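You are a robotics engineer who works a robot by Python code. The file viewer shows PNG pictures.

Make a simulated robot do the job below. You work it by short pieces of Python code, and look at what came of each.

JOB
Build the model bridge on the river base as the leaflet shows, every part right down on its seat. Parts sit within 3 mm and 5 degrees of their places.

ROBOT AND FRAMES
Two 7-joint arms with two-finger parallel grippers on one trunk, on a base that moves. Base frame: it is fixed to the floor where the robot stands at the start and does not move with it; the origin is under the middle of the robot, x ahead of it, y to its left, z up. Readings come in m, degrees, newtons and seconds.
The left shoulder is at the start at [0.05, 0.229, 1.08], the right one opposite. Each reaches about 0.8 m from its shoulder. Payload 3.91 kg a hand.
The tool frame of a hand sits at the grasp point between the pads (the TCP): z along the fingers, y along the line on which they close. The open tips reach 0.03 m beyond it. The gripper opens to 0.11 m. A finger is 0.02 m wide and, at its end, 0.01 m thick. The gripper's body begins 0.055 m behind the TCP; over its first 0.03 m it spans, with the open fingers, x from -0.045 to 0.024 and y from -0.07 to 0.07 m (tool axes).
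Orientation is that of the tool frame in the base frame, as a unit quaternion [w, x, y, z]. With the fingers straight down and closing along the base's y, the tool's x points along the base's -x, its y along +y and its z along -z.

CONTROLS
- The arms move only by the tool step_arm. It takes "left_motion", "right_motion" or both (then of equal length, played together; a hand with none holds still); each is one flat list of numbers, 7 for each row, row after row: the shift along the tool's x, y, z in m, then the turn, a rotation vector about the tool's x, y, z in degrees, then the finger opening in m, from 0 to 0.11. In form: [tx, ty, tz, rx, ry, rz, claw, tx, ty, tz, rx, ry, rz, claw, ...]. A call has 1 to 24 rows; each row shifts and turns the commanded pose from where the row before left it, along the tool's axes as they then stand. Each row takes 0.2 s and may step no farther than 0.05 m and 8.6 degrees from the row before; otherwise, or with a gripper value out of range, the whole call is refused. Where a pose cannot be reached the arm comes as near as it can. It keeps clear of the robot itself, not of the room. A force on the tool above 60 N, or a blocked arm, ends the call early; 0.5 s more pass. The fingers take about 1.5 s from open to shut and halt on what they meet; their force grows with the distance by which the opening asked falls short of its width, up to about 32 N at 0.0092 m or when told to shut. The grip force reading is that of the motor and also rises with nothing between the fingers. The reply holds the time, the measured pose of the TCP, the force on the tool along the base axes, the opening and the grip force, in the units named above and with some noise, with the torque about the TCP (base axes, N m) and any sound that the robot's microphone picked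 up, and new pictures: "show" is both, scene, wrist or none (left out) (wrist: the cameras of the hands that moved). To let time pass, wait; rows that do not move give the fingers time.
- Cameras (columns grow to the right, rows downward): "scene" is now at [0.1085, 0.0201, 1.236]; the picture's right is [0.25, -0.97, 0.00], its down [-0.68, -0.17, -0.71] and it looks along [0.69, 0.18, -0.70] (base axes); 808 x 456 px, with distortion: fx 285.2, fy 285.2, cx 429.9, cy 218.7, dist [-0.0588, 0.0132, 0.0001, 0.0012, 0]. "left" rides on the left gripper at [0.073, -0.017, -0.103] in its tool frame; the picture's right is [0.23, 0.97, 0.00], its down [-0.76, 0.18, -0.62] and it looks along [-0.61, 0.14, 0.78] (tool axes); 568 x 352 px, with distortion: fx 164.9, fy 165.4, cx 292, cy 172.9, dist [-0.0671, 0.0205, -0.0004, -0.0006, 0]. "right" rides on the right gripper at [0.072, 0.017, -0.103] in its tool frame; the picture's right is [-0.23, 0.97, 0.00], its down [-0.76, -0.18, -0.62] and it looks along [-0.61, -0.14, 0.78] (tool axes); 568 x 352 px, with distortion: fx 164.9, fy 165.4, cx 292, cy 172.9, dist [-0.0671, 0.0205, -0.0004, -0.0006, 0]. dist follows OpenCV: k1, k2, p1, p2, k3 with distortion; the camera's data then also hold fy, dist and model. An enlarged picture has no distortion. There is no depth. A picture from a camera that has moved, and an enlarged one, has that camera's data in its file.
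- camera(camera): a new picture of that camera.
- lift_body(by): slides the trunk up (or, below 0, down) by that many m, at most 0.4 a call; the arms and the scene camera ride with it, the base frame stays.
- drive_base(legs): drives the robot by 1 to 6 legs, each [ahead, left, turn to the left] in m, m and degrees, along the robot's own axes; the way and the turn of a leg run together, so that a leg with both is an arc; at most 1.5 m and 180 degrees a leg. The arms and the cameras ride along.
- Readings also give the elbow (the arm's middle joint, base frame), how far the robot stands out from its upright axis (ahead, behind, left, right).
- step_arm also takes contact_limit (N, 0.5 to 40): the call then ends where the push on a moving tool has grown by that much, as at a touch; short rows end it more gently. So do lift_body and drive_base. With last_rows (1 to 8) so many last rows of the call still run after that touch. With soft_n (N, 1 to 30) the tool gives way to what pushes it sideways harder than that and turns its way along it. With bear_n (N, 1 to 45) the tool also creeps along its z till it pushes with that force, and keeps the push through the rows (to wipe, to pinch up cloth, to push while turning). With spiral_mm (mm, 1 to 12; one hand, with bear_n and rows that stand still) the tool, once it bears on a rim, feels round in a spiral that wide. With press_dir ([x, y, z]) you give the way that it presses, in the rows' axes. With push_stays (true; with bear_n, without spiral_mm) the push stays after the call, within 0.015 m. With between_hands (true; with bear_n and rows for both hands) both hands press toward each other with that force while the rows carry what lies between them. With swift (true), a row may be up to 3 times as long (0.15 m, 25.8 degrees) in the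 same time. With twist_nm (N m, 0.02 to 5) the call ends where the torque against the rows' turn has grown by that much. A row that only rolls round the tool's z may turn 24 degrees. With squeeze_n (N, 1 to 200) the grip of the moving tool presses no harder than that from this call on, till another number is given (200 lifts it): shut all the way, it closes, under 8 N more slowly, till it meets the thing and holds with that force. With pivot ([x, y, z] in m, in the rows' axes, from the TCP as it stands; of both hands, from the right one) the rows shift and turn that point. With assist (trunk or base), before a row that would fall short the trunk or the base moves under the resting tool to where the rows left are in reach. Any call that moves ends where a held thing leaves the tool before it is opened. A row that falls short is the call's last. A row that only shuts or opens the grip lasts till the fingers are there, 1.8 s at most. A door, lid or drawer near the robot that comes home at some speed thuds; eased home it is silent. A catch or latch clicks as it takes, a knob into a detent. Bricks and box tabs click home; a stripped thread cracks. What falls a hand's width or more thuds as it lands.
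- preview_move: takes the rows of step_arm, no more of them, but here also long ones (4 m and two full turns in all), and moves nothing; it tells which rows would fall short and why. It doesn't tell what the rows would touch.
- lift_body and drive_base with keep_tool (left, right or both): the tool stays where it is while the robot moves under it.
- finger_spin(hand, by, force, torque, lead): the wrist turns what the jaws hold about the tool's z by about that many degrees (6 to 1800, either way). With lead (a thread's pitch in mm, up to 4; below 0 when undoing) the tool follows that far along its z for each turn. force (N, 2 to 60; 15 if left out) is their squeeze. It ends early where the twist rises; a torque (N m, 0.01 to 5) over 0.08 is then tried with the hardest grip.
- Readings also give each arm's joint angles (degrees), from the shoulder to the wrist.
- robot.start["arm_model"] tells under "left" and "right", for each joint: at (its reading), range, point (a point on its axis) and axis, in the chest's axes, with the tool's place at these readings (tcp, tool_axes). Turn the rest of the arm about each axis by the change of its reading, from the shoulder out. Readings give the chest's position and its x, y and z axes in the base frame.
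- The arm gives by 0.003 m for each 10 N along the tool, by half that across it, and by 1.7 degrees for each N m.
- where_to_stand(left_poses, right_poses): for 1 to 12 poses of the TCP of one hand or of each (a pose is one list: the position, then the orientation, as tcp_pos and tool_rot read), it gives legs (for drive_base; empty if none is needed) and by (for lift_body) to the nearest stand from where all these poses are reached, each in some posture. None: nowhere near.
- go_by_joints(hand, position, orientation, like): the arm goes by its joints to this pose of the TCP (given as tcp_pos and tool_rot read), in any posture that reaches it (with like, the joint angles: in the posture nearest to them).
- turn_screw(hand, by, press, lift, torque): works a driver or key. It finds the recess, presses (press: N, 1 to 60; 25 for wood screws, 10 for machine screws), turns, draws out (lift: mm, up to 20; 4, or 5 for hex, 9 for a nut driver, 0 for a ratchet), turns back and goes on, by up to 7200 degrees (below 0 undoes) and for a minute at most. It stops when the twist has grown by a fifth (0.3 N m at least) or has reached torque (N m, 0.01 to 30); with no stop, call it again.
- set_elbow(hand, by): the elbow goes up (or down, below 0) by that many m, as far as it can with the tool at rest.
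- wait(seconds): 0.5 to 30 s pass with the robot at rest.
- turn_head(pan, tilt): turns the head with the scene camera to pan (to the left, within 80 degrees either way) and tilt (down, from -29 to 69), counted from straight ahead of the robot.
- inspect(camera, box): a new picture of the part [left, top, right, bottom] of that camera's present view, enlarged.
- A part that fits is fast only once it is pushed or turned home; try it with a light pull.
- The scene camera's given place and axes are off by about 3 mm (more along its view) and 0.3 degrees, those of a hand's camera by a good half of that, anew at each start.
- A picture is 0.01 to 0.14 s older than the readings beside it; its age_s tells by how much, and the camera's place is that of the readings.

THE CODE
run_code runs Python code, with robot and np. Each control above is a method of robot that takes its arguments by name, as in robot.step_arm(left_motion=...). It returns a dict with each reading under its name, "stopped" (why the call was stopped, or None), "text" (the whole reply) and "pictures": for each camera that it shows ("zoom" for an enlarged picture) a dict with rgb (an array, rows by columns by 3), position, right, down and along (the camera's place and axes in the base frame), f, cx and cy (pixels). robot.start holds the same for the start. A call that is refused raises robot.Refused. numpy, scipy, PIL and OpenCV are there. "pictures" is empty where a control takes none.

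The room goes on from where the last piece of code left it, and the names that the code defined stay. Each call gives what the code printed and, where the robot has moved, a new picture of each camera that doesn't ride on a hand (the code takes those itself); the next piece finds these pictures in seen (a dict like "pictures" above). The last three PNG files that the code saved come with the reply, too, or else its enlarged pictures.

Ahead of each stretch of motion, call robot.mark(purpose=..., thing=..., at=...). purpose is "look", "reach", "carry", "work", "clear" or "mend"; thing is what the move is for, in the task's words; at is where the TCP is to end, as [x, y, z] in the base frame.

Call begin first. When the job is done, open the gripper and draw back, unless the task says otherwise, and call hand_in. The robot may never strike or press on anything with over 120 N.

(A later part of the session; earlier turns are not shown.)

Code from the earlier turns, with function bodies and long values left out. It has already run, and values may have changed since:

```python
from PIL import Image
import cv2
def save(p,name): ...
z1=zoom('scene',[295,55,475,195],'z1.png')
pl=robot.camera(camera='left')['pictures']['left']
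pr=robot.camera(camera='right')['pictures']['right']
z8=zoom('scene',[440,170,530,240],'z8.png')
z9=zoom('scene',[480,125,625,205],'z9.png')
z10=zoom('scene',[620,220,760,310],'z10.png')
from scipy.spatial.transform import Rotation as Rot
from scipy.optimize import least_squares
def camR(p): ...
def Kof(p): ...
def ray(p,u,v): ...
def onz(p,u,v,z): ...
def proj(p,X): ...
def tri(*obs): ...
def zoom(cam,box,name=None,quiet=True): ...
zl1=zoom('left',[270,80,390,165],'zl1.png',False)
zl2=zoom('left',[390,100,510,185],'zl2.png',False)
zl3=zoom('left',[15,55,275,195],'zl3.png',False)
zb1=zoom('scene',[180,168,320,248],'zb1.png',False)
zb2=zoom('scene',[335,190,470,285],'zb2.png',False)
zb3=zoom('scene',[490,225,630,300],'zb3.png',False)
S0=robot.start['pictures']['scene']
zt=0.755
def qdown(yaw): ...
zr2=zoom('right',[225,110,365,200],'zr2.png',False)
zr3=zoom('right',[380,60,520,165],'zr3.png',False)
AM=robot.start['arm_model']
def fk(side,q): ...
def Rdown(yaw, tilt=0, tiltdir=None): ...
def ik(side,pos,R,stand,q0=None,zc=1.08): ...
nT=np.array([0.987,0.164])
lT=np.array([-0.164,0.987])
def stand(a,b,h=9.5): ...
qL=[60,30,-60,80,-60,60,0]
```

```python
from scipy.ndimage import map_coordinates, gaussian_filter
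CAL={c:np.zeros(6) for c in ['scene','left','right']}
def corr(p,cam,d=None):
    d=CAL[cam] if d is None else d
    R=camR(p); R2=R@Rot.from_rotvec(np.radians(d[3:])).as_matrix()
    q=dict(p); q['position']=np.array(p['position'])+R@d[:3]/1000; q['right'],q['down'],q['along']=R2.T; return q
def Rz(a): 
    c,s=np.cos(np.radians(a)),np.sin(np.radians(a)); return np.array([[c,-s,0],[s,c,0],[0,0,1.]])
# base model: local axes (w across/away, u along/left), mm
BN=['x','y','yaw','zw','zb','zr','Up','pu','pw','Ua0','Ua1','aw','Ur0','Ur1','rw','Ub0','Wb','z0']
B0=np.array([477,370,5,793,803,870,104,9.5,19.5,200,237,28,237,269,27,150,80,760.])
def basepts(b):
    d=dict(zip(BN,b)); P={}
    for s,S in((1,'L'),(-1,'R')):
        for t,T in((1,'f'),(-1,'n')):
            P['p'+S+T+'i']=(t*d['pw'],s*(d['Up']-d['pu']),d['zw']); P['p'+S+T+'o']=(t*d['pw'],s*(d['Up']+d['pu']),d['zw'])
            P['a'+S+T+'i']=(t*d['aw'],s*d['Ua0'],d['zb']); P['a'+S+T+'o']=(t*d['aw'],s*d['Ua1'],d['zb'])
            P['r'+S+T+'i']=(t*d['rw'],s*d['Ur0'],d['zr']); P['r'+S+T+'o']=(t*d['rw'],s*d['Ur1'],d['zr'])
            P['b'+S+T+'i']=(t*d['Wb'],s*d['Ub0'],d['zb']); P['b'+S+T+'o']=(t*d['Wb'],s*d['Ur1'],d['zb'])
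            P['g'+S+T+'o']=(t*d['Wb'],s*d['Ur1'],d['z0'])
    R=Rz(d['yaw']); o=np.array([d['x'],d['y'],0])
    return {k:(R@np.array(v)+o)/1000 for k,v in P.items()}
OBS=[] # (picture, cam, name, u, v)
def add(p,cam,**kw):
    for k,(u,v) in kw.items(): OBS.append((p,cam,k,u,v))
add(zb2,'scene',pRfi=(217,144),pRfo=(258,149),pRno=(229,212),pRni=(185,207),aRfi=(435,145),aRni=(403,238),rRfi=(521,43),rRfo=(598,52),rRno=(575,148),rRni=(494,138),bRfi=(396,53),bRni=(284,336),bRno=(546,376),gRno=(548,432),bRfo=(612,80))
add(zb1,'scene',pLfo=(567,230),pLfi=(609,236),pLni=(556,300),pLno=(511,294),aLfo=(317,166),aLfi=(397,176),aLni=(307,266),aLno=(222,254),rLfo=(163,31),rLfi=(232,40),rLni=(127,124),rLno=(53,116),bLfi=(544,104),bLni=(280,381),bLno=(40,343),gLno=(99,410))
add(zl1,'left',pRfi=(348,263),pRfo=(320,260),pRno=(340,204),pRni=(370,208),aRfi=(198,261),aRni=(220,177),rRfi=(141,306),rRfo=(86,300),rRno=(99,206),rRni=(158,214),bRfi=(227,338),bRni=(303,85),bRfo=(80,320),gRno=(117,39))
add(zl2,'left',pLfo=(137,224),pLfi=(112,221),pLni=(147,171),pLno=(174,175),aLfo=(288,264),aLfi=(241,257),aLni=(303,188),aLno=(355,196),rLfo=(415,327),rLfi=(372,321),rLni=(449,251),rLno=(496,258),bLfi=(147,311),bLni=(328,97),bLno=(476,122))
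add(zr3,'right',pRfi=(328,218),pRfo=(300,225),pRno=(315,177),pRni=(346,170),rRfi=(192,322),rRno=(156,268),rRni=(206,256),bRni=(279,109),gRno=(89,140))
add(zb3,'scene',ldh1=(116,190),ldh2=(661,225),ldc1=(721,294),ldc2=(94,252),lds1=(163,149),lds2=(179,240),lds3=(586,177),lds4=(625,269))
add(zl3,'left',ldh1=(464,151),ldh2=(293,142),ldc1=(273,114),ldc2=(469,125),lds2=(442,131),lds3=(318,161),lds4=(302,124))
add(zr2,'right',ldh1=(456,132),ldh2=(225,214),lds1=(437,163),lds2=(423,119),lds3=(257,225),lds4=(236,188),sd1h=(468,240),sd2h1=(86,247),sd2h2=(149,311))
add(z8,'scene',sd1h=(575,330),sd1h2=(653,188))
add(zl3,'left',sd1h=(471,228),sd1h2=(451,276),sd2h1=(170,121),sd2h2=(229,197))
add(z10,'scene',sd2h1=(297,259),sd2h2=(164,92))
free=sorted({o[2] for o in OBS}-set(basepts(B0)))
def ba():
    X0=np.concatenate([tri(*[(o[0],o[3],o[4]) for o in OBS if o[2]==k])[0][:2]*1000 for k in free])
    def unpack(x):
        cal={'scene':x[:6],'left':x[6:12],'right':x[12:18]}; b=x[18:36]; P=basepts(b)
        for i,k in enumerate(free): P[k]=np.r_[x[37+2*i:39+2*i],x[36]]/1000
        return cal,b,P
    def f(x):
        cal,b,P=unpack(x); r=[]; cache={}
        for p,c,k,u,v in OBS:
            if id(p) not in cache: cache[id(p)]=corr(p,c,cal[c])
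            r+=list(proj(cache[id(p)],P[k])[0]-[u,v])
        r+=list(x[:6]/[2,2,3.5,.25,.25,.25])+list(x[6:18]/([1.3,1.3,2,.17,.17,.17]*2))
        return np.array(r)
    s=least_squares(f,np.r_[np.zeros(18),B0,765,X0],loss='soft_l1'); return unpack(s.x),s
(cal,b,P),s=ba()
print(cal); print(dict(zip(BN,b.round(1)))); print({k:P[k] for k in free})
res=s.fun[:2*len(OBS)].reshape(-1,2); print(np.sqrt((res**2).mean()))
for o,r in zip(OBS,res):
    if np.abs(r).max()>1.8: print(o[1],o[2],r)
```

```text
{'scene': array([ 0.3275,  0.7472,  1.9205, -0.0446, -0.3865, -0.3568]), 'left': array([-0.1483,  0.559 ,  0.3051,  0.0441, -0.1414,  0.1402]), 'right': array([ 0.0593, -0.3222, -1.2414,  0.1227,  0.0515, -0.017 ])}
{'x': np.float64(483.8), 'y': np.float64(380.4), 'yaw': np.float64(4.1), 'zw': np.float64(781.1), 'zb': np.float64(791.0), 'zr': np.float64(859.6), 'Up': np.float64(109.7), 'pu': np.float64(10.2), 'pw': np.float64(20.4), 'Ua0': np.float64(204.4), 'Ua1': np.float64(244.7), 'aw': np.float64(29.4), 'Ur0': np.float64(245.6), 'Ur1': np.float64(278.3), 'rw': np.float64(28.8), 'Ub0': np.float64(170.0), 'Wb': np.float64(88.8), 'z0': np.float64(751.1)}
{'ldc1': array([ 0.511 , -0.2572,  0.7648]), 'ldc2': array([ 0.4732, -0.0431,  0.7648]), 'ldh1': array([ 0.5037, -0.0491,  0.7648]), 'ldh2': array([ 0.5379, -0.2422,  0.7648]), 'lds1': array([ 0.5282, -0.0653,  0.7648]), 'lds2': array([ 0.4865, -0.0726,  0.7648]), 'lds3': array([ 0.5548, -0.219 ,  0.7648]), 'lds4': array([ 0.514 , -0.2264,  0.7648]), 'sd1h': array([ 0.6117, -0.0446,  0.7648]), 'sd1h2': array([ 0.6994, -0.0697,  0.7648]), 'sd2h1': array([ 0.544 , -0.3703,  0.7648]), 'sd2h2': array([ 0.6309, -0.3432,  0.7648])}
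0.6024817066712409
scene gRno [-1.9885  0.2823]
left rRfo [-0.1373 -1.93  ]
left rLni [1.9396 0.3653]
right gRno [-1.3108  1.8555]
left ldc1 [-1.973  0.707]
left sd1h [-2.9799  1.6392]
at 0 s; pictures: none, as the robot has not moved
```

```python
CAL.update(cal); BB=b.copy(); ZT=0.751
def fitmodel(fn,x0,obs,prior=None,show=True):
    cs=[(corr(p,c),d) for p,c,d in obs]
    def f(x):
        P=fn(x); r=[]
        for q,d in cs:
            for k,uv in d.items(): r+=list(proj(q,P[k])[0]-uv)
        if prior is not None: r+=list((x-x0)/np.array(prior))
        return np.array(r)
    s=least_squares(f,np.array(x0,float))
    if show: print(s.x.round(1),'rms',np.sqrt((s.fun**2).mean()).round(2))
    return s.x
def abut(x):  # local x toward ledge
    cx,cy,yaw,D,W,H,Hl,Dw=x; P={}
    for t,T in((1,'l'),(-1,'r')):
        P['bb'+T]=(-D/2,t*W/2,0);P['bf'+T]=(D/2,t*W/2,0);P['tb'+T]=(-D/2,t*W/2,H);P['tm'+T]=(-D/2+Dw,t*W/2,H);P['lf'+T]=(D/2,t*W/2,Hl);P['lb'+T]=(-D/2,t*W/2,Hl)
    return {k:(Rz(yaw)@np.array(v)+[cx,cy,ZT*1000])/1000 for k,v in P.items()}
A1=fitmodel(abut,[585,40,15,38,56,80,68,18],[(z8,'scene',dict(tml=(226,187),tmr=(394,174),tbr=(408,212),tbl=(237,225),lfl=(215,175),lfr=(377,164),bbl=(222,388),bbr=(380,377),bfl=(204,315),lbl=(234,250),lbr=(403,239)))])
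A2=fitmodel(abut,[835,-10,10,38,56,80,68,18],[(z9,'scene',dict(tml=(65,123),tmr=(180,126),tbr=(184,146),tbl=(68,142),lfl=(58,123),bbl=(45,272),bbr=(155,275),bfl=(40,233),lbl=(66,163),lbr=(180,167)))])
def pier(x):
    cx,cy,yaw,D,W,H,d,w,Ht=x; P={}
    for t,T in((1,'l'),(-1,'r')):
        for s,S in((1,'f'),(-1,'n')):
            P['b'+S+T]=(s*D/2,t*W/2,0);P['t'+S+T]=(s*D/2,t*W/2,H);P['u'+S+T]=(s*d/2,t*w/2,Ht)
    return {k:(Rz(yaw)@np.array(v)+[cx,cy,ZT*1000])/1000 for k,v in P.items()}
zp=zoom('scene',[520,128,580,168],'zp.png',False)
q=corr(S0,'scene')
print(onz(corr(z9,'scene'),317,207,ZT),onz(corr(z9,'scene'),389,212,ZT))
```

```text
[591.9  54.6  20.8  38.6  57.6  78.9  67.6  19.6] rms 0.7
[837.6   5.   11.3  38.1  58.   79.   67.3  18.9] rms 0.6
zp.png (455, 808, 3) 3127.3 -932.2 1014.7
[ 0.916  -0.1123  0.751 ] [ 0.9211 -0.1517  0.751 ]
at 0 s; pictures: zp.png
```

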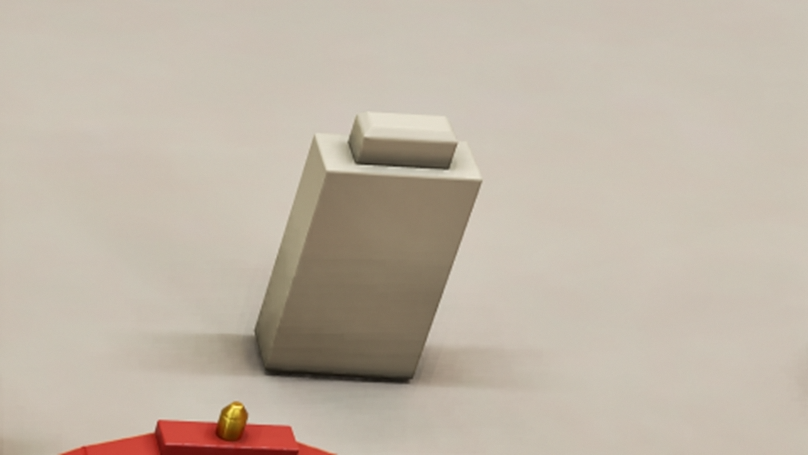

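```python
ST=dict(robot.start)
def upd(r):
    for k,v in r.items():
        if k not in('pictures',): ST[k]=v
    return r
def q2R(q): return Rot.from_quat([q[1],q[2],q[3],q[0]]).as_matrix()
def R2q(R): x,y,z,w=Rot.from_matrix(R).as_quat(); return [w,x,y,z]
def pose(h): return np.array(ST[h+'_tcp_pos'],float),q2R(ST[h+'_tool_rot'])
def yawof(R): return np.degrees(np.arctan2(-R[1,0],-R[0,0]))
def status(h):
    p,R=pose(h)
    print(h,'p',(p*1000).round(1),'yaw %.2f'%yawof(R),'z-axis',R[:,2].round(4),'F',ST[h+'_force'],'M',ST[h+'_moment'],'w',ST[h+'_width'],'gf',ST[h+'_gripper_force'],'q',ST[h+'_joint angles'],'elb',ST[h+'_elbow'],'stop',ST['stopped'],'t',ST['time'])
def drive_to(st):
    x,y,h=ST['robot x, y, heading']; dh=st[2]-h
    d=Rz(-(h+dh/2))[:2,:2]@np.array([st[0]-x,st[1]-y]); a=np.radians(dh)/2
    if abs(a)>1e-6: d=d*a/np.sin(a)
    r=upd(robot.drive_base(legs=[[float(d[0]),float(d[1]),float(dh)]])); print('drive',r['stopped'],r['robot x, y, heading'],'aim',np.round(st,3)); return r
M=stand(-0.17,-0.13)
robot.mark(purpose='reach',thing='first abutment',at=[0.592,0.055,0.822])
r=drive_to(M); print(r['text'])
```

```text
drive None [0.2472, -0.0896, 9.4] aim [ 0.248 -0.091  9.5  ]
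time: 2.1
left_tcp_pos: [0.6311, 0.0754, 1.0862]
left_tool_rot: [0.0, -0.084, 0.996, 0.001]
left_force: [-0.3, 0.4, 0.5]
left_moment: [0.01, 0.02, -0.08]
left_width: 0.1099
left_gripper_force: 0.1
left_joint angles: [110.2, 30.4, -78.8, 99.5, -68.4, 107.4, -105.8]
left_elbow: [0.4923, 0.328, 1.1771]
right_tcp_pos: [0.589, -0.1871, 1.0928]
right_tool_rot: [0.0, -0.082, 0.997, 0.0]
right_force: [0.2, 0.3, 0.1]
right_moment: [-0.02, 0.01, 0.0]
right_width: 0.1101
right_gripper_force: 0.1
right_joint angles: [103.6, 40.3, -62.7, 118.5, -61.3, 115.2, -92.7]
right_elbow: [0.6032, -0.4557, 1.1484]
trunk travel left (down, up): [-0.3, 0.203]
robot x, y, heading: [0.2472, -0.0896, 9.4]
stands out: [0.45, 0.295, 0.432, 0.485]
chest position: [0.2494, -0.0917, 1.0793]
chest axes: [[0.9863, 0.1649, -0.0003], [-0.1649, 0.9863, 0.0001], [0.0003, 0.0, 1.0]]
head pan, tilt: [14.2, 44.5]
at 2 s; pictures: scene
```

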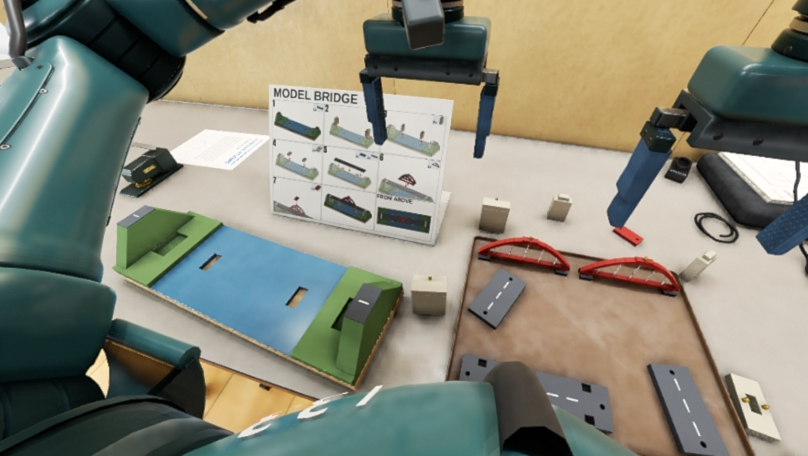

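```python
LOG={'left':[],'right':[]}
def logcam(h):
    p=robot.camera(camera=h)['pictures'][h]; t,R=pose(h)
    rel=R.T@(p['position']-t); rr=R.T@camR(p); LOG[h].append((rel,rr)); return p
for h,pp in(('left',pl),('right',pr)):
    t=np.array(robot.start[h+'_tcp_pos']);R=q2R(robot.start[h+'_tool_rot']); LOG[h].append((R.T@(pp['position']-t),R.T@camR(pp)))
pl1=logcam('left'); pr1=logcam('right')
for h in LOG: print(h,[ (l[0]*1000).round(1) for l in LOG[h]])
S1=seen['scene']; print(S1['position'], Rz(-9.5)@(S1['position']-[0.2482,-0.0907,0]))
def look(cam,pts,name=None,margin=0.012,minw=None):
    p=robot.camera(camera=cam)['pictures'][cam]; pts=np.atleast_2d(pts)
    ex=np.concatenate([pts+d*margin for d in np.r_[np.eye(3),-np.eye(3)]])
    uv=proj(corr(p,cam),ex); H,W=p['rgb'].shape[:2]
    lo=np.clip(uv.min(0),0,[W-8,H-8]); hi=np.clip(uv.max(0),8,[W,H])
    return zoom(cam,[lo[0],lo[1],hi[0],hi[1]],name)
def overlay(p,cam,P,name,lab=True,scale=1):
    im=np.ascontiguousarray(p['rgb']).astype(np.uint8).copy(); q=corr(p,cam)
    if scale!=1: im=cv2.resize(im,None,fx=scale,fy=scale,interpolation=cv2.INTER_CUBIC)
    for k,X in P.items():
        if (np.array(X)-q['position'])@q['along']<=0.01: continue
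        u,v=(proj(q,X)[0]+.5)*scale-.5
        if 0<=u<im.shape[1] and 0<=v<im.shape[0]:
            cv2.circle(im,(int(round(u*16)),int(round(v*16))),48,(255,0,255),1,cv2.LINE_AA,4)
            if lab: cv2.putText(im,k,(int(u)+5,int(v)-4),0,0.35,(255,255,0),1,cv2.LINE_AA)
    Image.fromarray(im).save(name)
BP=basepts(BB)
zc1=zoom('scene',[275,260,460,395]); overlay(zc1,'scene',{**BP,**abut(A1)},'a.png')
zc2=zoom('scene',[108,200,240,295]); overlay(zc2,'scene',BP,'b.png')
zc3=zoom('scene',[262,80,460,250],'c.png')
```

```text
left [array([  71.7,  -18.5, -104.8]), array([  73.7,  -17.5, -101.8])]
right [array([  72.6,   15.3, -102.5]), array([  72.9,   16.9, -103.3])]
[ 0.3526 -0.0537  1.236 ] [0.1091 0.0193 1.236 ]
at 2 s; pictures: a.png, b.png, c.png
```

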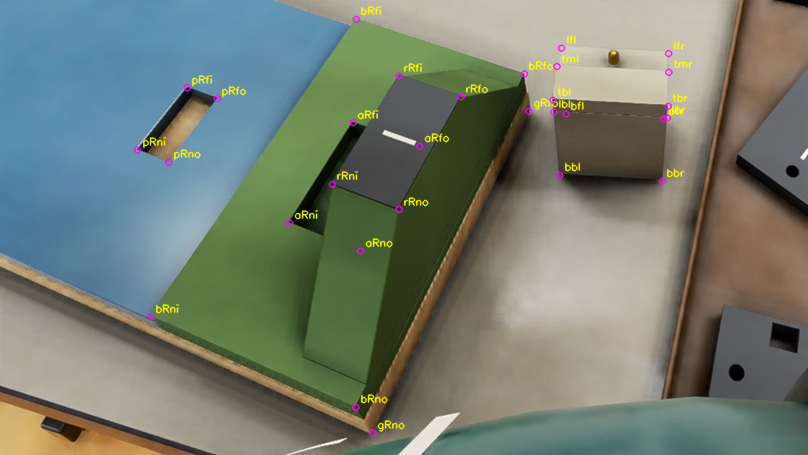

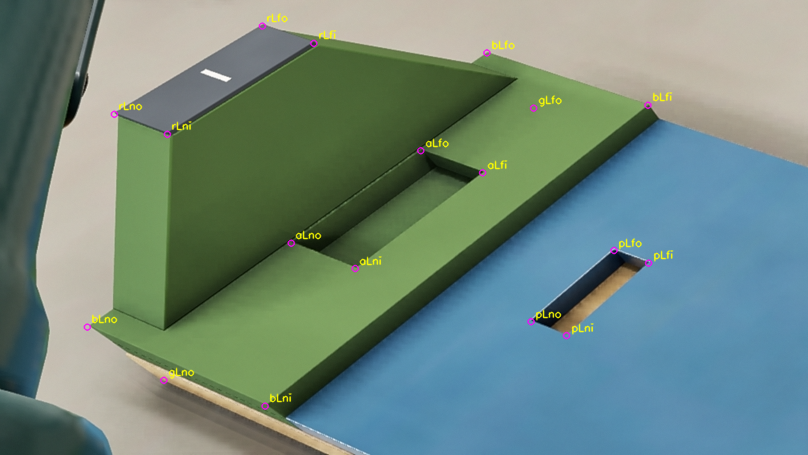

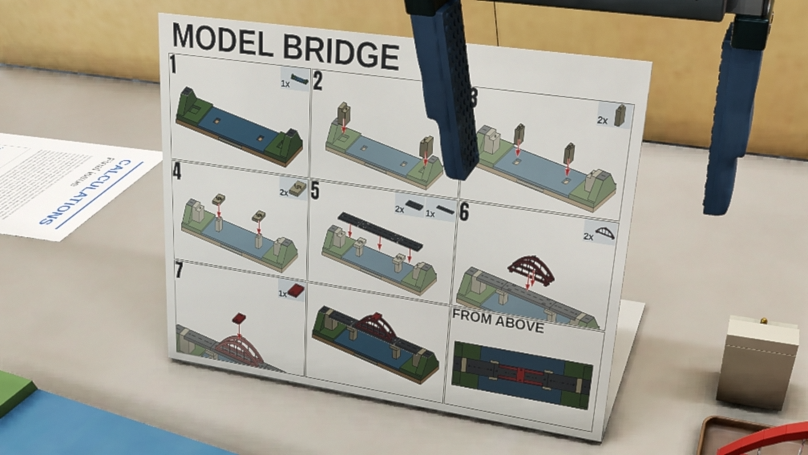

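```python
print('leaflet TL',tri((corr(z1,'scene'),144,30),(corr(zc3,'scene'),159,13)))
print('leaflet BL',tri((corr(z1,'scene'),167,400),(corr(zc3,'scene'),167,358)))
print('leaflet BR',tri((corr(z1,'scene'),639,424),(corr(zc3,'scene'),601,440)))
TL=tri((corr(z1,'scene'),144,30),(corr(zc3,'scene'),159,13))[0]
print('TR',onz(corr(zc3,'scene'),652,62,TL[2]))
zl4=look('left',[BP['bRni'],BP['bRno'],BP['bRfo'],BP['pRfi'],BP['pRni'],BP['rRfo'],BP['rRno']]); overlay(zl4,'left',{k:v for k,v in BP.items() if k[1]=='R'},'a.png',False,1.5)
zl5=look('left',list(abut(A1).values())); overlay(zl5,'left',abut(A1),'b.png',False,1.5)
zc4=zoom('scene',[465,185,730,310]); overlay(zc4,'scene',abut(A2),'c.png',False)
```

```text
leaflet TL (array([0.7999, 0.5432, 1.0136]), [0.22, 0.22])
leaflet BL (array([0.6505, 0.5169, 0.7555]), [0.59, 0.59])
leaflet BR (array([0.7256, 0.1035, 0.7549]), [0.55, 0.55])
TR [0.8733 0.1303 1.0136]
at 2 s; pictures: a.png, b.png, c.png
```

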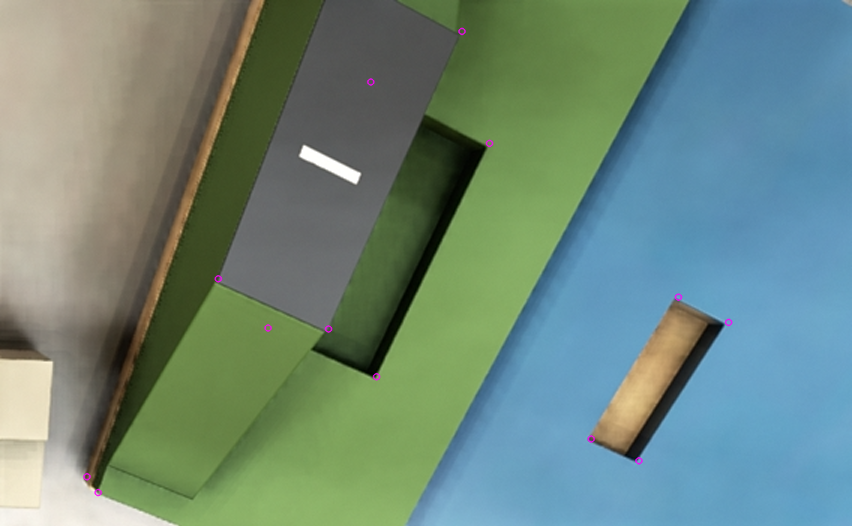

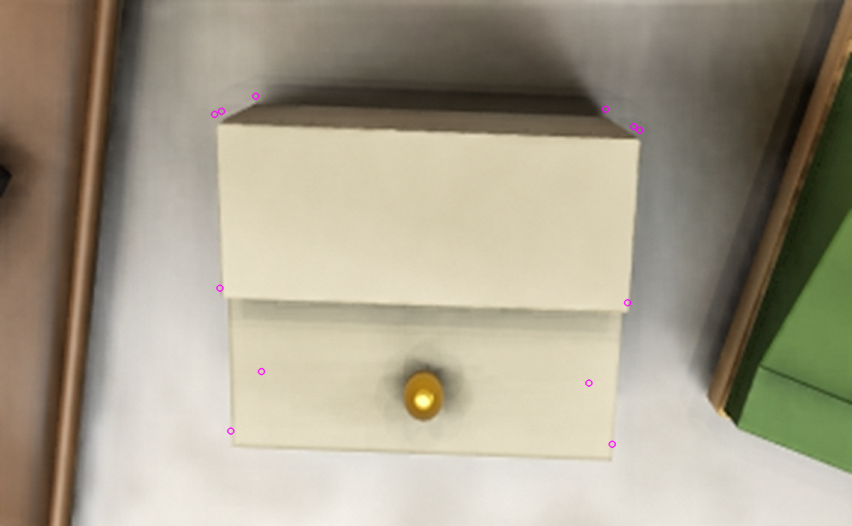

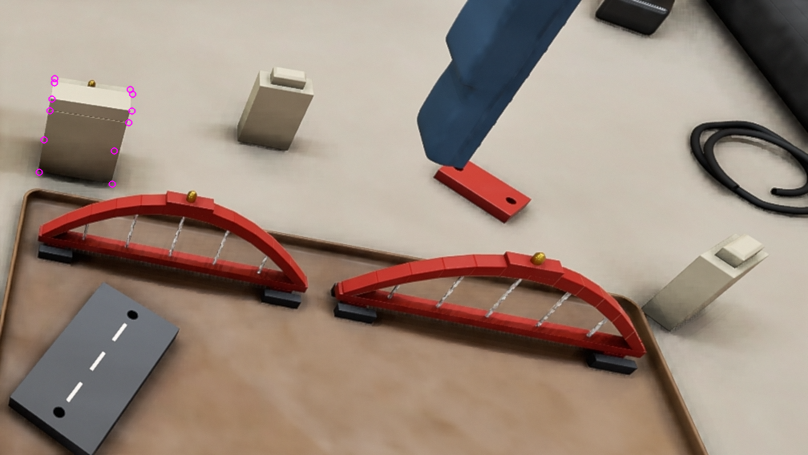

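```python
def find_edge(img,a,b,rad=4,thr=4,lo=0.08,hi=0.92,minfrac=0.3):
    d=b-a; L=np.linalg.norm(d)
    if L<8: return None
    d=d/L; n=np.array([-d[1],d[0]]); H,W=img.shape[:2]
    ts=np.linspace(lo*L,hi*L,int(np.clip(L/3,6,60))); ss=np.arange(-rad-1,rad+1.01,0.25); out=[]
    for t in ts:
        c=a+d*t
        if not(rad+3<c[0]<W-rad-4 and rad+3<c[1]<H-rad-4): continue
        xy=c[None,None]+ss[:,None,None]*n+np.array([-1,0,1.])[None,:,None]*d
        pr_=np.stack([map_coordinates(img[...,k],[xy[...,1],xy[...,0]],order=1).mean(1) for k in range(3)],1)
        g=np.linalg.norm(pr_[8:]-pr_[:-8],axis=1)/2/1.73; sg=ss[4:-4]
        gw=g*np.exp(-0.5*(sg/(rad*0.9))**2)
        pk=[i for i in range(1,len(g)-1) if g[i]>=g[i-1] and g[i]>=g[i+1] and g[i]>thr]
        if not pk: continue
        i=max(pk,key=lambda i:gw[i]); den=g[i-1]-2*g[i]+g[i+1]
        out.append((t,sg[i]+(0.125*(g[i-1]-g[i+1])/den if den<0 else 0)))
    if len(out)<max(4,minfrac*len(ts)): return None
    o=np.array(out); best=None; rng=np.random.default_rng(0)
    for _ in range(60):
        i,j=rng.choice(len(o),2,replace=False)
        if abs(o[i,0]-o[j,0])<0.12*L: continue
        k=(o[j,1]-o[i,1])/(o[j,0]-o[i,0]); inl=np.abs(o[:,1]-o[i,1]-k*(o[:,0]-o[i,0]))<0.5
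        if best is None or inl.sum()>best.sum(): best=inl
    if best is None or best.sum()<max(4,minfrac*len(ts)): return None
    o=o[best]; k,c=np.polyfit(o[:,0],o[:,1],1); t0,t1=np.percentile(o[:,0],[15,85])
    return np.array([a+d*t+n*(k*t+c) for t in(t0,t1)])
def fimg(p):
    if '_f' not in p: p['_f']=gaussian_filter(np.asarray(p['rgb'],np.float32),(0.7,0.7,0))
    return p['_f']
def measure(p,cam,P,segs,rad=4,thr=4,d=None):
    q=corr(p,cam,d); out=[]
    for s in segs:
        a,b=proj(q,[P[s[0]],P[s[1]]]); e=find_edge(fimg(p),a,b,rad,thr,*s[2:])
        if e is not None: out.append((s[0],s[1],e))
    return out
def eres(q,P,E):
    r=[]
    for k0,k1,e in E:
        a,b=proj(q,[P[k0],P[k1]]); d=(b-a)/np.linalg.norm(b-a); r+=list((e-a)@np.array([-d[1],d[0]]))
    return r
def quad(pre): return [(pre+'fi',pre+'fo'),(pre+'fo',pre+'no'),(pre+'no',pre+'ni'),(pre+'ni',pre+'fi')]
def drawE(p,cam,P,E,name,scale=1.0):
    im=cv2.resize(np.asarray(p['rgb']).astype(np.uint8),None,fx=scale,fy=scale,interpolation=cv2.INTER_CUBIC); q=corr(p,cam)
    f=lambda x:tuple(int(round(((v+.5)*scale-.5)*16)) for v in x)
    for k0,k1,e in E:
        a,b=proj(q,[P[k0],P[k1]]); cv2.circle(im,f(a),32,(255,0,255),1,cv2.LINE_AA,4); cv2.circle(im,f(b),32,(255,0,255),1,cv2.LINE_AA,4)
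        for x in e: cv2.circle(im,f(x),24,(255,255,0),-1,cv2.LINE_AA,4)
    if name: Image.fromarray(im).save(name)
    return im
sR=quad('pR')+quad('rR')+[('aRni','aRfi'),('aRfi','aRfo',.05,.4),('aRni','aRno',.05,.4),('bRni','bRfi')]
sL=quad('pL')+quad('rL')+[('aLni','aLfi'),('aLfi','aLfo'),('aLni','aLno'),('bLni','bLfi')]
VIEWS=[] # dict(p,cam,segs)
for p,c,sg in[(zb1,'scene',sL),(zb2,'scene',sR),(zc1,'scene',sR),(zc2,'scene',sL),(zl1,'left',sR),(zl2,'left',sL),(zl4,'left',sR),(zr3,'right',quad('pR')+[('rRno','rRni'),('rRni','rRfi'),('bRni','bRfi')])]:
    VIEWS.append(dict(p=p,cam=c,segs=sg))
add(zc4,'scene',sd1h=(59,412),sd1h2=(133,314))
PF=dict(P)
def ba2(rad=3,remeasure=True,show=True):
    global BB,BP
    free=sorted({o[2] for o in OBS}-set(BP))
    for v in VIEWS:
        if 'E' not in v or (remeasure and not v.get('fixed')): v['E']=measure(v['p'],v['cam'],BP,v['segs'],rad)
    X0=np.concatenate([PF[k][:2]*1000 for k in free])
    def unpack(x):
        cal={'scene':x[:6],'left':x[6:12],'right':x[12:18]}; b=x[18:36]; P=basepts(b)
        for i,k in enumerate(free): P[k]=np.r_[x[37+2*i:39+2*i],x[36]]/1000
        return cal,b,P
    def f(x):
        cal,b,P=unpack(x); r=[]; cache={}
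        for v in VIEWS: r+=[t*v.get('w',2.0) for t in eres(corr(v['p'],v['cam'],cal[v['cam']]),P,v['E'])]
        for p,c,k,u,v in OBS:
            if id(p) not in cache: cache[id(p)]=corr(p,c,cal[c])
            r+=list((proj(cache[id(p)],P[k])[0]-[u,v])*0.8)
        r+=list(x[:6]/[2,2,3.5,.25,.25,.25])+list(x[6:18]/([1.3,1.3,2,.17,.17,.17]*2))
        return np.array(r)
    s=least_squares(f,np.r_[CAL['scene'],CAL['left'],CAL['right'],BB,765,X0],loss='soft_l1',max_nfev=15)
    cal,b,P=unpack(s.x); CAL.update(cal); BB=b.copy(); BP=basepts(b); PF.update(P)
    if show:
        print({k:v.round(2) for k,v in cal.items()}); print({k:float(v) for k,v in zip(BN,b.round(2))},'deck z',s.x[36].round(1))
        print('view rms',[(v['cam'][0],len(v['E']),float(np.sqrt(np.mean(np.square(eres(corr(v['p'],v['cam']),BP,v['E'])))).round(2))) for v in VIEWS])
    return s
ba2(3.5); s=ba2(2.5)
drawE(zl4,'left',BP,VIEWS[6]['E'],'a.png',1.4); _=drawE(zc1,'scene',BP,VIEWS[2]['E'],'b.png')
```

```text
{'scene': array([ 1.02,  0.55,  1.92, -0.08, -0.48, -0.38]), 'left': array([ 0.43,  1.24,  0.51,  0.12, -0.1 ,  0.12]), 'right': array([-0.36, -0.89, -1.4 ,  0.06,  0.13, -0.03])}
{'x': 483.76, 'y': 381.42, 'yaw': 4.14, 'zw': 780.36, 'zb': 790.42, 'zr': 859.63, 'Up': 110.04, 'pu': 10.38, 'pw': 20.39, 'Ua0': 204.61, 'Ua1': 245.03, 'aw': 29.4, 'Ur0': 246.13, 'Ur1': 278.8, 'rw': 28.92, 'Ub0': 170.12, 'Wb': 88.92, 'z0': 750.43} deck z 764.0
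view rms [('s', 12, 0.21), ('s', 12, 0.23), ('s', 12, 0.21), ('s', 12, 0.57), ('l', 12, 0.3), ('l', 12, 0.36), ('l', 11, 0.48), ('r', 7, 0.2)]
{'scene': array([ 1.33,  0.41,  2.17, -0.05, -0.49, -0.39]), 'left': array([ 0.57,  0.71,  0.16, -0.02, -0.15,  0.11]), 'right': array([-0.28, -0.6 , -1.03,  0.05,  0.13, -0.02])}
{'x': 484.35, 'y': 381.4, 'yaw': 4.14, 'zw': 780.43, 'zb': 790.49, 'zr': 859.72, 'Up': 110.08, 'pu': 10.38, 'pw': 20.39, 'Ua0': 204.66, 'Ua1': 245.11, 'aw': 29.42, 'Ur0': 246.2, 'Ur1': 278.88, 'rw': 28.96, 'Ub0': 170.17, 'Wb': 88.94, 'z0': 750.49} deck z 764.6
view rms [('s', 12, 0.23), ('s', 12, 0.21), ('s', 12, 0.18), ('s', 12, 0.2), ('l', 12, 0.21), ('l', 12, 0.29), ('l', 12, 0.5), ('r', 7, 0.2)]
at 2 s; pictures: a.png, b.png
```

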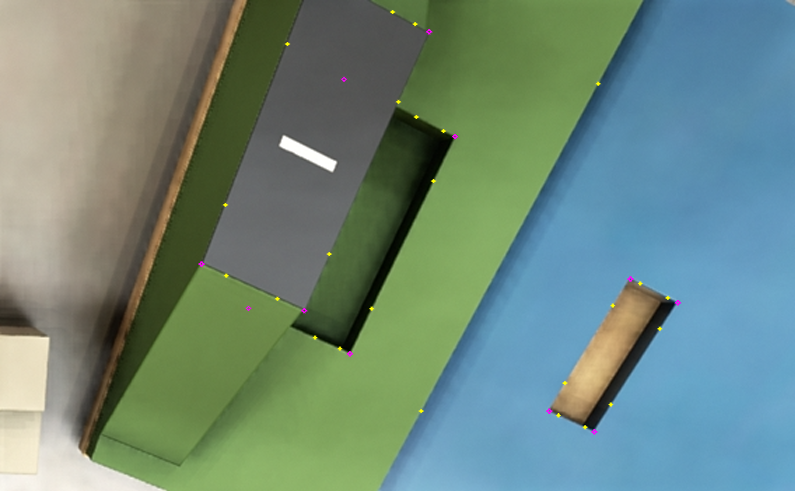

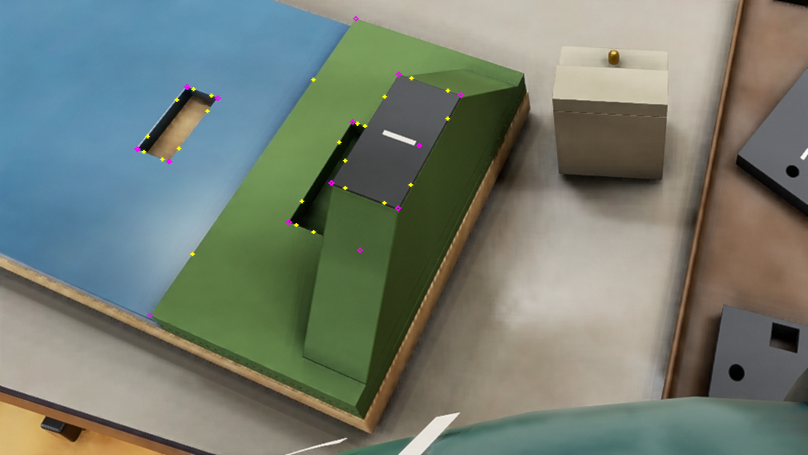

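```python
ZT=0.7503
def fitedges(fn,x0,views,prior=None,rads=(6,3),name=None,corners=None,thr=3,show=True):
    x=np.array(x0,float); x0=x.copy()
    for rad in rads:
        Es=[measure(p,c,fn(x),sg,rad,thr) for p,c,sg in views]; qs=[corr(p,c) for p,c,sg in views]
        cs=[(corr(p,c),d) for p,c,d in (corners or [])]
        def f(x):
            P=fn(x); r=[]
            for q,E in zip(qs,Es): r+=[2*t for t in eres(q,P,E)]
            for q,d in cs:
                for k,uv in d.items(): r+=list((proj(q,P[k])[0]-uv)*0.8)
            if prior is not None: r+=list((x-x0)/np.array(prior))
            return np.array(r)
        s=least_squares(f,x,loss='soft_l1'); x=s.x
    if show: print(x.round(2),[(len(E),len(v[2]),float(np.sqrt(np.mean(np.square(eres(q,fn(x),E) or [0]))).round(2))) for q,E,v in zip(qs,Es,views)])
    if name:
        ims=[drawE(p,c,fn(x),E,None,400/p['rgb'].shape[0]) for (p,c,sg),E in zip(views,Es)][:2]
        Image.fromarray(np.hstack(ims)).save(name)
    return x
abtop=[('tbl','tbr'),('tbl','tml'),('tbr','tmr'),('tml','tmr'),('lfl','lfr')]
A1=fitmodel(abut,A1,[(zl5,'left',{k:((u+.5)/1.5-.5,(v+.5)/1.5-.5) for k,(u,v) in dict(tbr=(218,124),tbl=(639,139),tmr=(224,297),tml=(629,311),lfr=(233,445),lfl=(611,459)).items()}),(z8,'scene',dict(tml=(226,187),tmr=(394,174),tbr=(408,212),tbl=(237,225),lfl=(215,175),lfr=(377,164)))])
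za1=look('scene',list(abut(A1).values()))
A1=fitedges(abut,A1,[(zl5,'left',abtop),(za1,'scene',abtop),(z8,'scene',abtop)],prior=[5,5,5,2,2,2,2,2],rads=(3,2.5),name='a.png')
za2=look('scene',list(abut(A2).values()))
A2=fitedges(abut,np.r_[A2[:3]+[1,0.5,0],A1[3:]],[(za2,'scene',abtop[:3]+[('tbl','bbl'),('tbr','bbr')]),(z9,'scene',abtop[:3]+[('tbl','bbl'),('tbr','bbr')])],prior=[5,5,5,.1,.1,.1,.1,.1],rads=(8,3),name='b.png')

from scipy.spatial.transform import Slerp
MOUNT={'left':np.array([0.073,-0.017,-0.103]),'right':np.array([0.072,0.017,-0.103])}
def nominalR(h):
    s=1 if h=='left' else -1
    return np.array([l[1] for l in LOG[h]]).mean(0)
def hp(h):
    # hand pose from the hand camera's pose, which is less noisy than the TCP reading
    p=robot.camera(camera=h)['pictures'][h]
    U,_,Vt=np.linalg.svd(nominalR(h)); R=camR(p)@(U@Vt).T
    return np.array(p['position'])-R@MOUNT[h],R
def make_path(p0,R0,w0,wps,vmax=0.045,amax=7.8,blend=0.04,ease=True):
    # wps: list of (pos,R or None,width or None); returns dense samples with a cost (in rows)
    P=[np.array(p0,float)];Rs=[Rot.from_matrix(R0)];Ws=[w0]
    for p,R,w in wps:
        P.append(np.array(p,float));Rs.append(Rs[-1] if R is None else Rot.from_matrix(R));Ws.append(Ws[-1] if w is None else w)
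    n=len(P)-1; N=200; pos=[];rot=[];wid=[]
    def at(i,t):
        rv=(Rs[i].inv()*Rs[i+1]).as_rotvec()
        return P[i]+(P[i+1]-P[i])*t,Rs[i]*Rot.from_rotvec(rv*t),Ws[i]+(Ws[i+1]-Ws[i])*t
    Ls=[max(np.linalg.norm(P[i+1]-P[i]),1e-6) for i in range(n)]
    bl=[0]+[min(blend,0.45*Ls[i-1],0.45*Ls[i]) for i in range(1,n)]+[0]
    for i in range(n):
        a,b=bl[i]/Ls[i],1-bl[i+1]/Ls[i]
        for t in np.linspace(a,b,60): 
            p,r,w=at(i,t); pos.append(p);rot.append(r);wid.append(w)
        if i<n-1:
            pa,ra,wa=at(i,b); pb,rb,wb=at(i+1,bl[i+1]/Ls[i+1])
            for t in np.linspace(0,1,30)[1:-1]:
                pos.append((1-t)**2*pa+2*t*(1-t)*P[i+1]+t*t*pb); wid.append((1-t)**2*wa+2*t*(1-t)*Ws[i+1]+t*t*wb)
                r1=ra*Rot.from_rotvec((ra.inv()*Rs[i+1]).as_rotvec()*t); r2=Rs[i+1]*Rot.from_rotvec((Rs[i+1].inv()*rb).as_rotvec()*t)
                rot.append(r1*Rot.from_rotvec((r1.inv()*r2).as_rotvec()*t))
    pos=np.array(pos); rot=Rot.concatenate(rot); wid=np.array(wid)
    c=np.maximum(np.linalg.norm(np.diff(pos,axis=0),axis=1)/vmax,np.degrees((rot[:-1].inv()*rot[1:]).magnitude())/amax)+1e-6
    return dict(pos=pos,rot=rot,wid=wid,s=np.r_[0,np.cumsum(c)])
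def nrows(path): return int(np.ceil(path['s'][-1]+1.2))
def rows_of(path,n):
    S=path['s'][-1]; v=np.ones(n)
    if n>=4: v[0]=0.55; v[-1]=0.35; v[-2]=0.9
    elif n>=2: v[-1]=0.5
    ss=np.clip(np.r_[0,np.cumsum(v)]/v.sum()*S,0,S)
    pos=np.stack([np.interp(ss,path['s'],path['pos'][:,k]) for k in range(3)],1); rot=Slerp(path['s'],path['rot'])(ss); wid=np.interp(ss,path['s'],path['wid'])
    return [list(rot[i].inv().apply(pos[i+1]-pos[i]))+list(np.degrees((rot[i].inv()*rot[i+1]).as_rotvec()))+[float(np.clip(wid[i+1],0,0.11))] for i in range(n)]
WID={'left':0.11,'right':0.11}
def plan(vmax=0.045,amax=7.8,blend=0.04,**hands):
    paths={h:make_path(*hp(h),WID[h],w,vmax,amax,blend) for h,w in hands.items()}
    n=max(nrows(p) for p in paths.values())
    return {h:rows_of(p,n) for h,p in paths.items()}
flat=lambda rows:[float(x) for r in rows for x in r]
def preview(rows):
    n=len(next(iter(rows.values())))
    if n>24:
        # merge rows pairwise for the preview
        def merge(rs):
            out=[]
            for i in range(0,len(rs),2):
                a=rs[i]; b=rs[i+1] if i+1<len(rs) else [0]*6+[a[6]]; Ra=Rot.from_rotvec(a[3:6],degrees=True)
                out.append(list(np.array(a[:3])+Ra.apply(b[:3]))+list((Ra*Rot.from_rotvec(b[3:6],degrees=True)).as_rotvec(degrees=True))+[b[6]])
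            return out
        rows={h:merge(r) for h,r in rows.items()}
    t=robot.preview_move(**{h+'_motion':flat(r) for h,r in rows.items()})['text']; print('preview',n,'rows:',t); return t
def run(rows,quiet=False,**kw):
    n=len(next(iter(rows.values()))); k=int(np.ceil(n/24)); sz=int(np.ceil(n/k))
    for i in range(0,n,sz):
        r=upd(robot.step_arm(**{h+'_motion':flat(rs[i:i+sz]) for h,rs in rows.items()},**kw))
        for h,rs in rows.items(): WID[h]=rs[min(i+sz,n)-1][6]
        if r['stopped']: print('STOPPED',r['stopped']); break
    for h in rows:
        logcam(h)
        if not quiet:
            p,R=hp(h); print(h,'cam-pose',(p*1000).round(1),'yaw %.2f'%yawof(R),'z',R[:,2].round(4)); status(h)
    return r
for h in('left','right'): print(hp(h)[0],yawof(hp(h)[1]),hp(h)[1][:,2])
g1=np.array([A1[0],A1[1],822])/1000
rows=plan(left=[(g1+[0,0,0.06],Rdown(A1[2]),0.076)]); preview(rows)
```

```text
[593.5  55.9  20.8  39.6  57.5  79.   67.2  19.7] rms 1.47
[593.94  55.45  20.81  40.08  57.59  79.03  66.48  19.78] [(4, 5, 1.6), (5, 5, 0.44), (5, 5, 0.65)]
[839.44   6.28  10.89  40.08  57.73  79.1   66.48  19.78] [(5, 5, 0.59), (5, 5, 0.35)]
[0.6306 0.0747 1.0851] 9.635611859459573 [ 0.0005  0.0009 -1.    ]
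[ 0.588  -0.1874  1.093 ] 9.41015538294259 [-0.0008 -0.0008 -1.    ]
preview 6 rows: every row is in reach
at 2 s; pictures: scene, a.png, b.png
```

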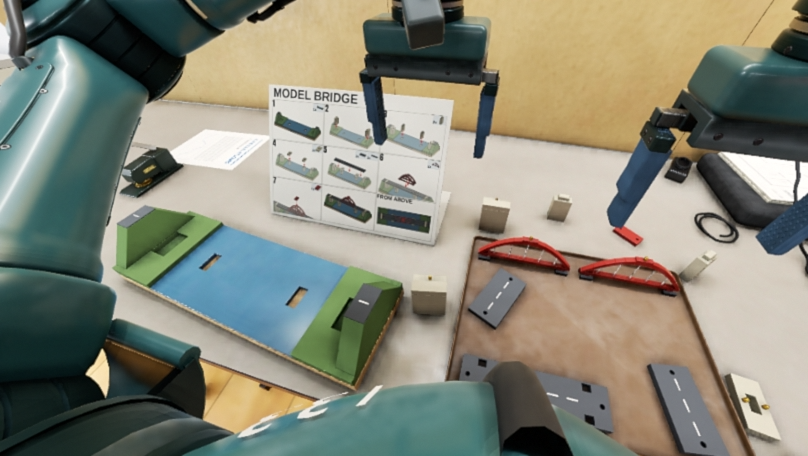

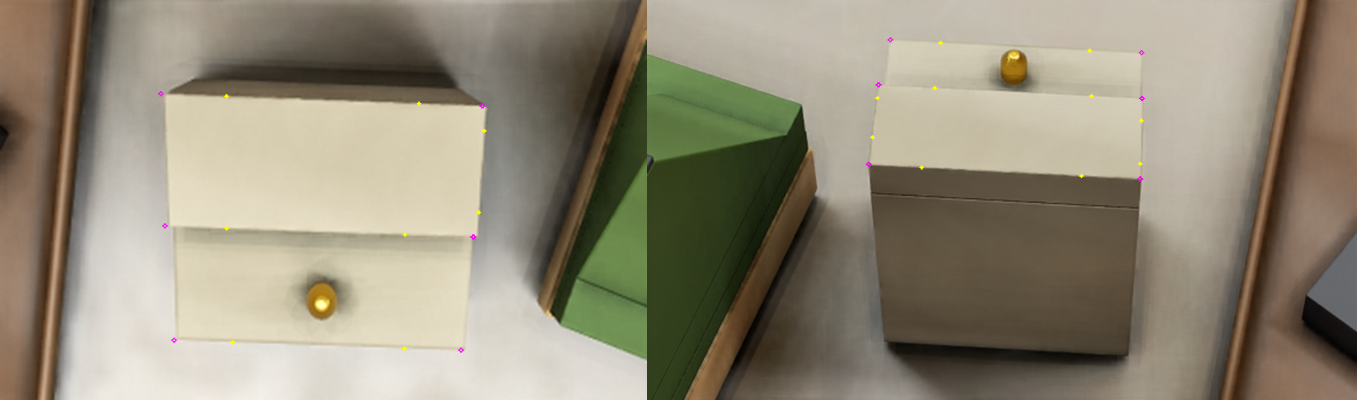

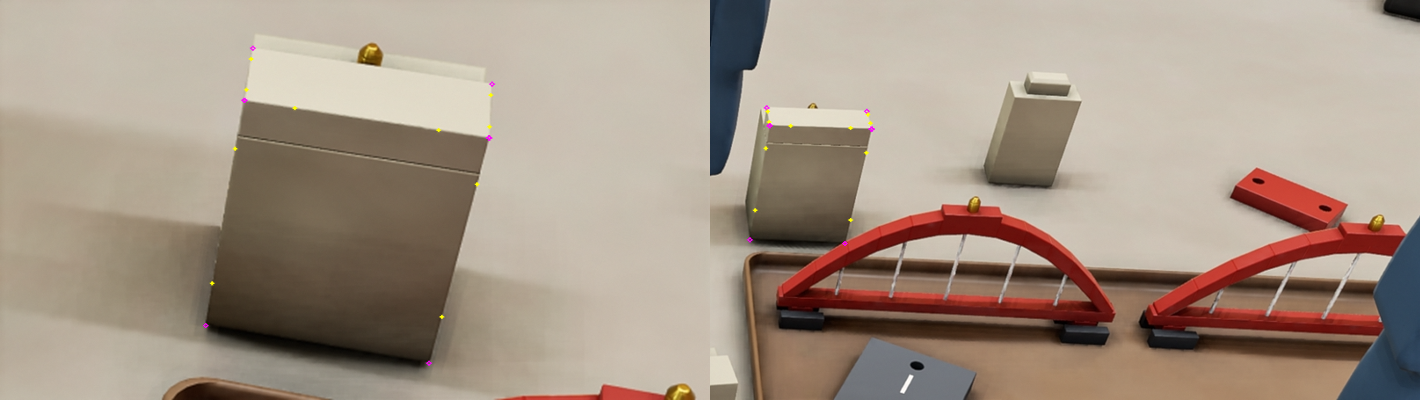

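```python
g1=np.array([593.9,55.8,822])/1000
robot.mark(purpose='reach',thing='first abutment',at=list(g1))
rows=plan(left=[(g1+[0,0,0.055],Rdown(20.8),0.076)])
r=run(rows)
pl2=robot.camera(camera='left')['pictures']['left']; overlay(pl2,'left',{**abut(A1),**BP},'a.png',False,1.5)
zl6=look('left',[v for k,v in abut(A1).items() if k[0]!='b'],margin=0.006); overlay(zl6,'left',abut(A1),'b.png',False,1.3)
```

```text
left cam-pose [594.   55.2 879.2] yaw 20.90 z [ 0.001   0.0015 -1.    ]
left p [594.8  56.  878.6] yaw 20.87 z-axis [ 0.002   0.0004 -1.    ] F [0.0, 0.9, -1.0] M [0.0, 0.0, 0.03] w 0.0756 gf 0.1 q [95.1, 33.5, -97.3, 118.8, -88.5, 84.1, -83.7] elb [0.4982, 0.3377, 1.0985] stop None t 4.0
at 4 s; pictures: scene, a.png, b.png
```

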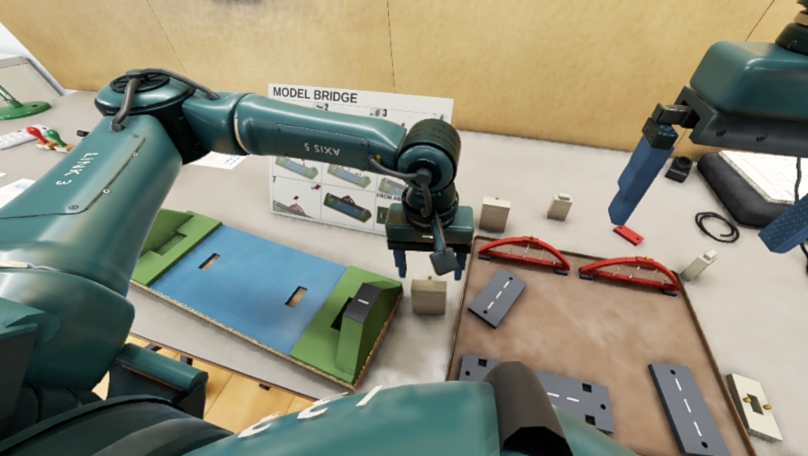

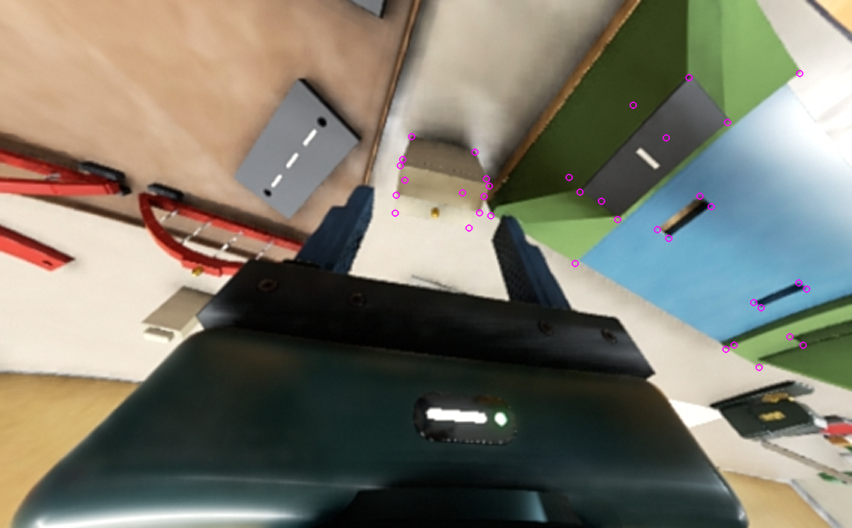

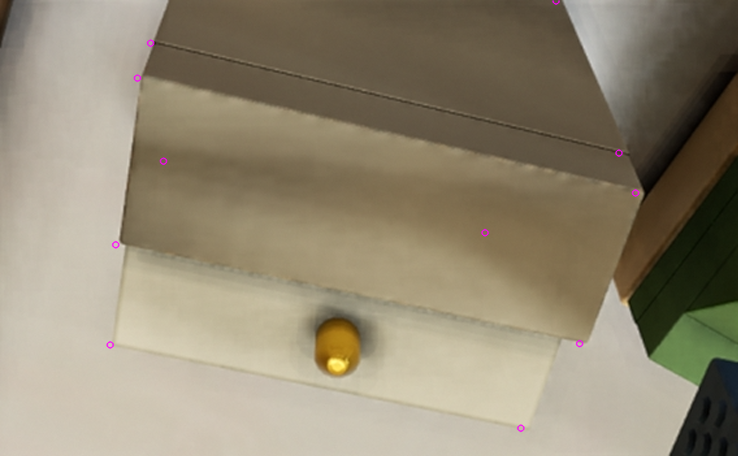

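```python
OBJ={'base':dict(fn=basepts,x=BB.copy(),x0=BB.copy(),pri=np.r_[[50]*16,0.3,0.3]),'abA':dict(fn=abut,x=A1.copy(),x0=A1.copy(),pri=np.array([5,5,5,2,2,2,2,2.]))}
for v in VIEWS: v['obj']='base'
def addview(obj,p,cam,segs,rad=4,w=2.0,thr=3):
    o=OBJ[obj]; v=dict(obj=obj,p=p,cam=cam,segs=segs,w=w,thr=thr); v['E']=measure(p,cam,o['fn'](o['x']),segs,rad,thr); VIEWS.append(v); return v
def gba(rad=None,only=None,show=True):
    global BB,BP
    if rad:
        for v in (only or VIEWS):
            o=OBJ[v['obj']]; v['E']=measure(v['p'],v['cam'],o['fn'](o['x']),v['segs'],rad,v.get('thr',4))
    names=list(OBJ); idx=np.cumsum([18]+[len(OBJ[n]['x']) for n in names])
    def f(x):
        cal={'scene':x[:6],'left':x[6:12],'right':x[12:18]}; Ps={n:OBJ[n]['fn'](x[idx[i]:idx[i+1]]) for i,n in enumerate(names)}; r=[]
        for v in VIEWS:
            q=corr(v['p'],v['cam'],cal[v['cam']]); w=v.get('w',2.0)*min(1,1600/v['p']['f'])
            r+=[t*w for t in eres(q,Ps[v['obj']],v['E'])]
        r+=list(x[:6]/[2,2,3.5,.3,.3,.3])+list(x[6:18]/([1.3,1.3,2,.17,.17,.17]*2))
        for i,n in enumerate(names): r+=list((x[idx[i]:idx[i+1]]-OBJ[n]['x0'])/OBJ[n]['pri'])
        return np.array(r)
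    s=least_squares(f,np.concatenate([CAL['scene'],CAL['left'],CAL['right']]+[OBJ[n]['x'] for n in names]),loss='soft_l1',max_nfev=12)
    x=s.x; CAL.update(scene=x[:6],left=x[6:12],right=x[12:18])
    for i,n in enumerate(names): OBJ[n]['x']=x[idx[i]:idx[i+1]].copy()
    BB=OBJ['base']['x']; BP=basepts(BB)
    if show:
        print({k:v.round(2).tolist() for k,v in CAL.items()}); print({k:float(v) for k,v in zip(BN,BB.round(2))})
        for n in names[1:]: print(n,OBJ[n]['x'].round(2))
        print('rms',' '.join('%s%d:%.2f'%(v['cam'][0],len(v['E']),np.sqrt(np.mean(np.square(eres(corr(v['p'],v['cam']),OBJ[v['obj']]['fn'](OBJ[v['obj']]['x']),v['E']) or [0])))) for v in VIEWS))
zl7=look('left',[BP[k] for k in('rRfi','rRfo','rRni','rRno','pRfi','pRno')],margin=0.008)
n0=len(VIEWS)
addview('abA',zl5,'left',abtop,6); addview('abA',za1,'scene',abtop,3); addview('abA',z8,'scene',abtop,3); addview('abA',zl6,'left',abtop+[('lbl','lbr')],8)
addview('base',zl7,'left',quad('rR')+quad('pR'),5)
gba(show=False); gba(2.5,VIEWS[n0:])
drawE(zl7,'left',BP,VIEWS[-1]['E'],'a.png',1.3); _=drawE(zl6,'left',abut(OBJ['abA']['x']),VIEWS[-2]['E'],'b.png',1.3)
```

```text
{'scene': [1.44, 0.46, 0.73, -0.14, -0.5, -0.37], 'left': [0.02, 0.18, -0.37, 0.1, -0.08, 0.17], 'right': [-0.5, -1.31, -1.27, 0.12, 0.15, -0.02]}
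{'x': 482.8, 'y': 381.16, 'yaw': 4.13, 'zw': 780.6, 'zb': 790.66, 'zr': 860.0, 'Up': 110.15, 'pu': 10.41, 'pw': 20.4, 'Ua0': 204.78, 'Ua1': 245.11, 'aw': 29.41, 'Ur0': 246.34, 'Ur1': 279.04, 'rw': 28.86, 'Ub0': 170.26, 'Wb': 88.94, 'z0': 750.49}
abA [592.45  55.04  20.87  39.89  58.14  79.16  66.8   19.74]
rms s12:0.21 s12:0.23 s12:0.30 s12:0.19 l12:0.24 l12:0.38 l12:0.61 r7:0.18 l4:0.68 s5:0.41 s5:0.41 l6:0.36 l8:0.43
at 4 s; pictures: a.png, b.png
```

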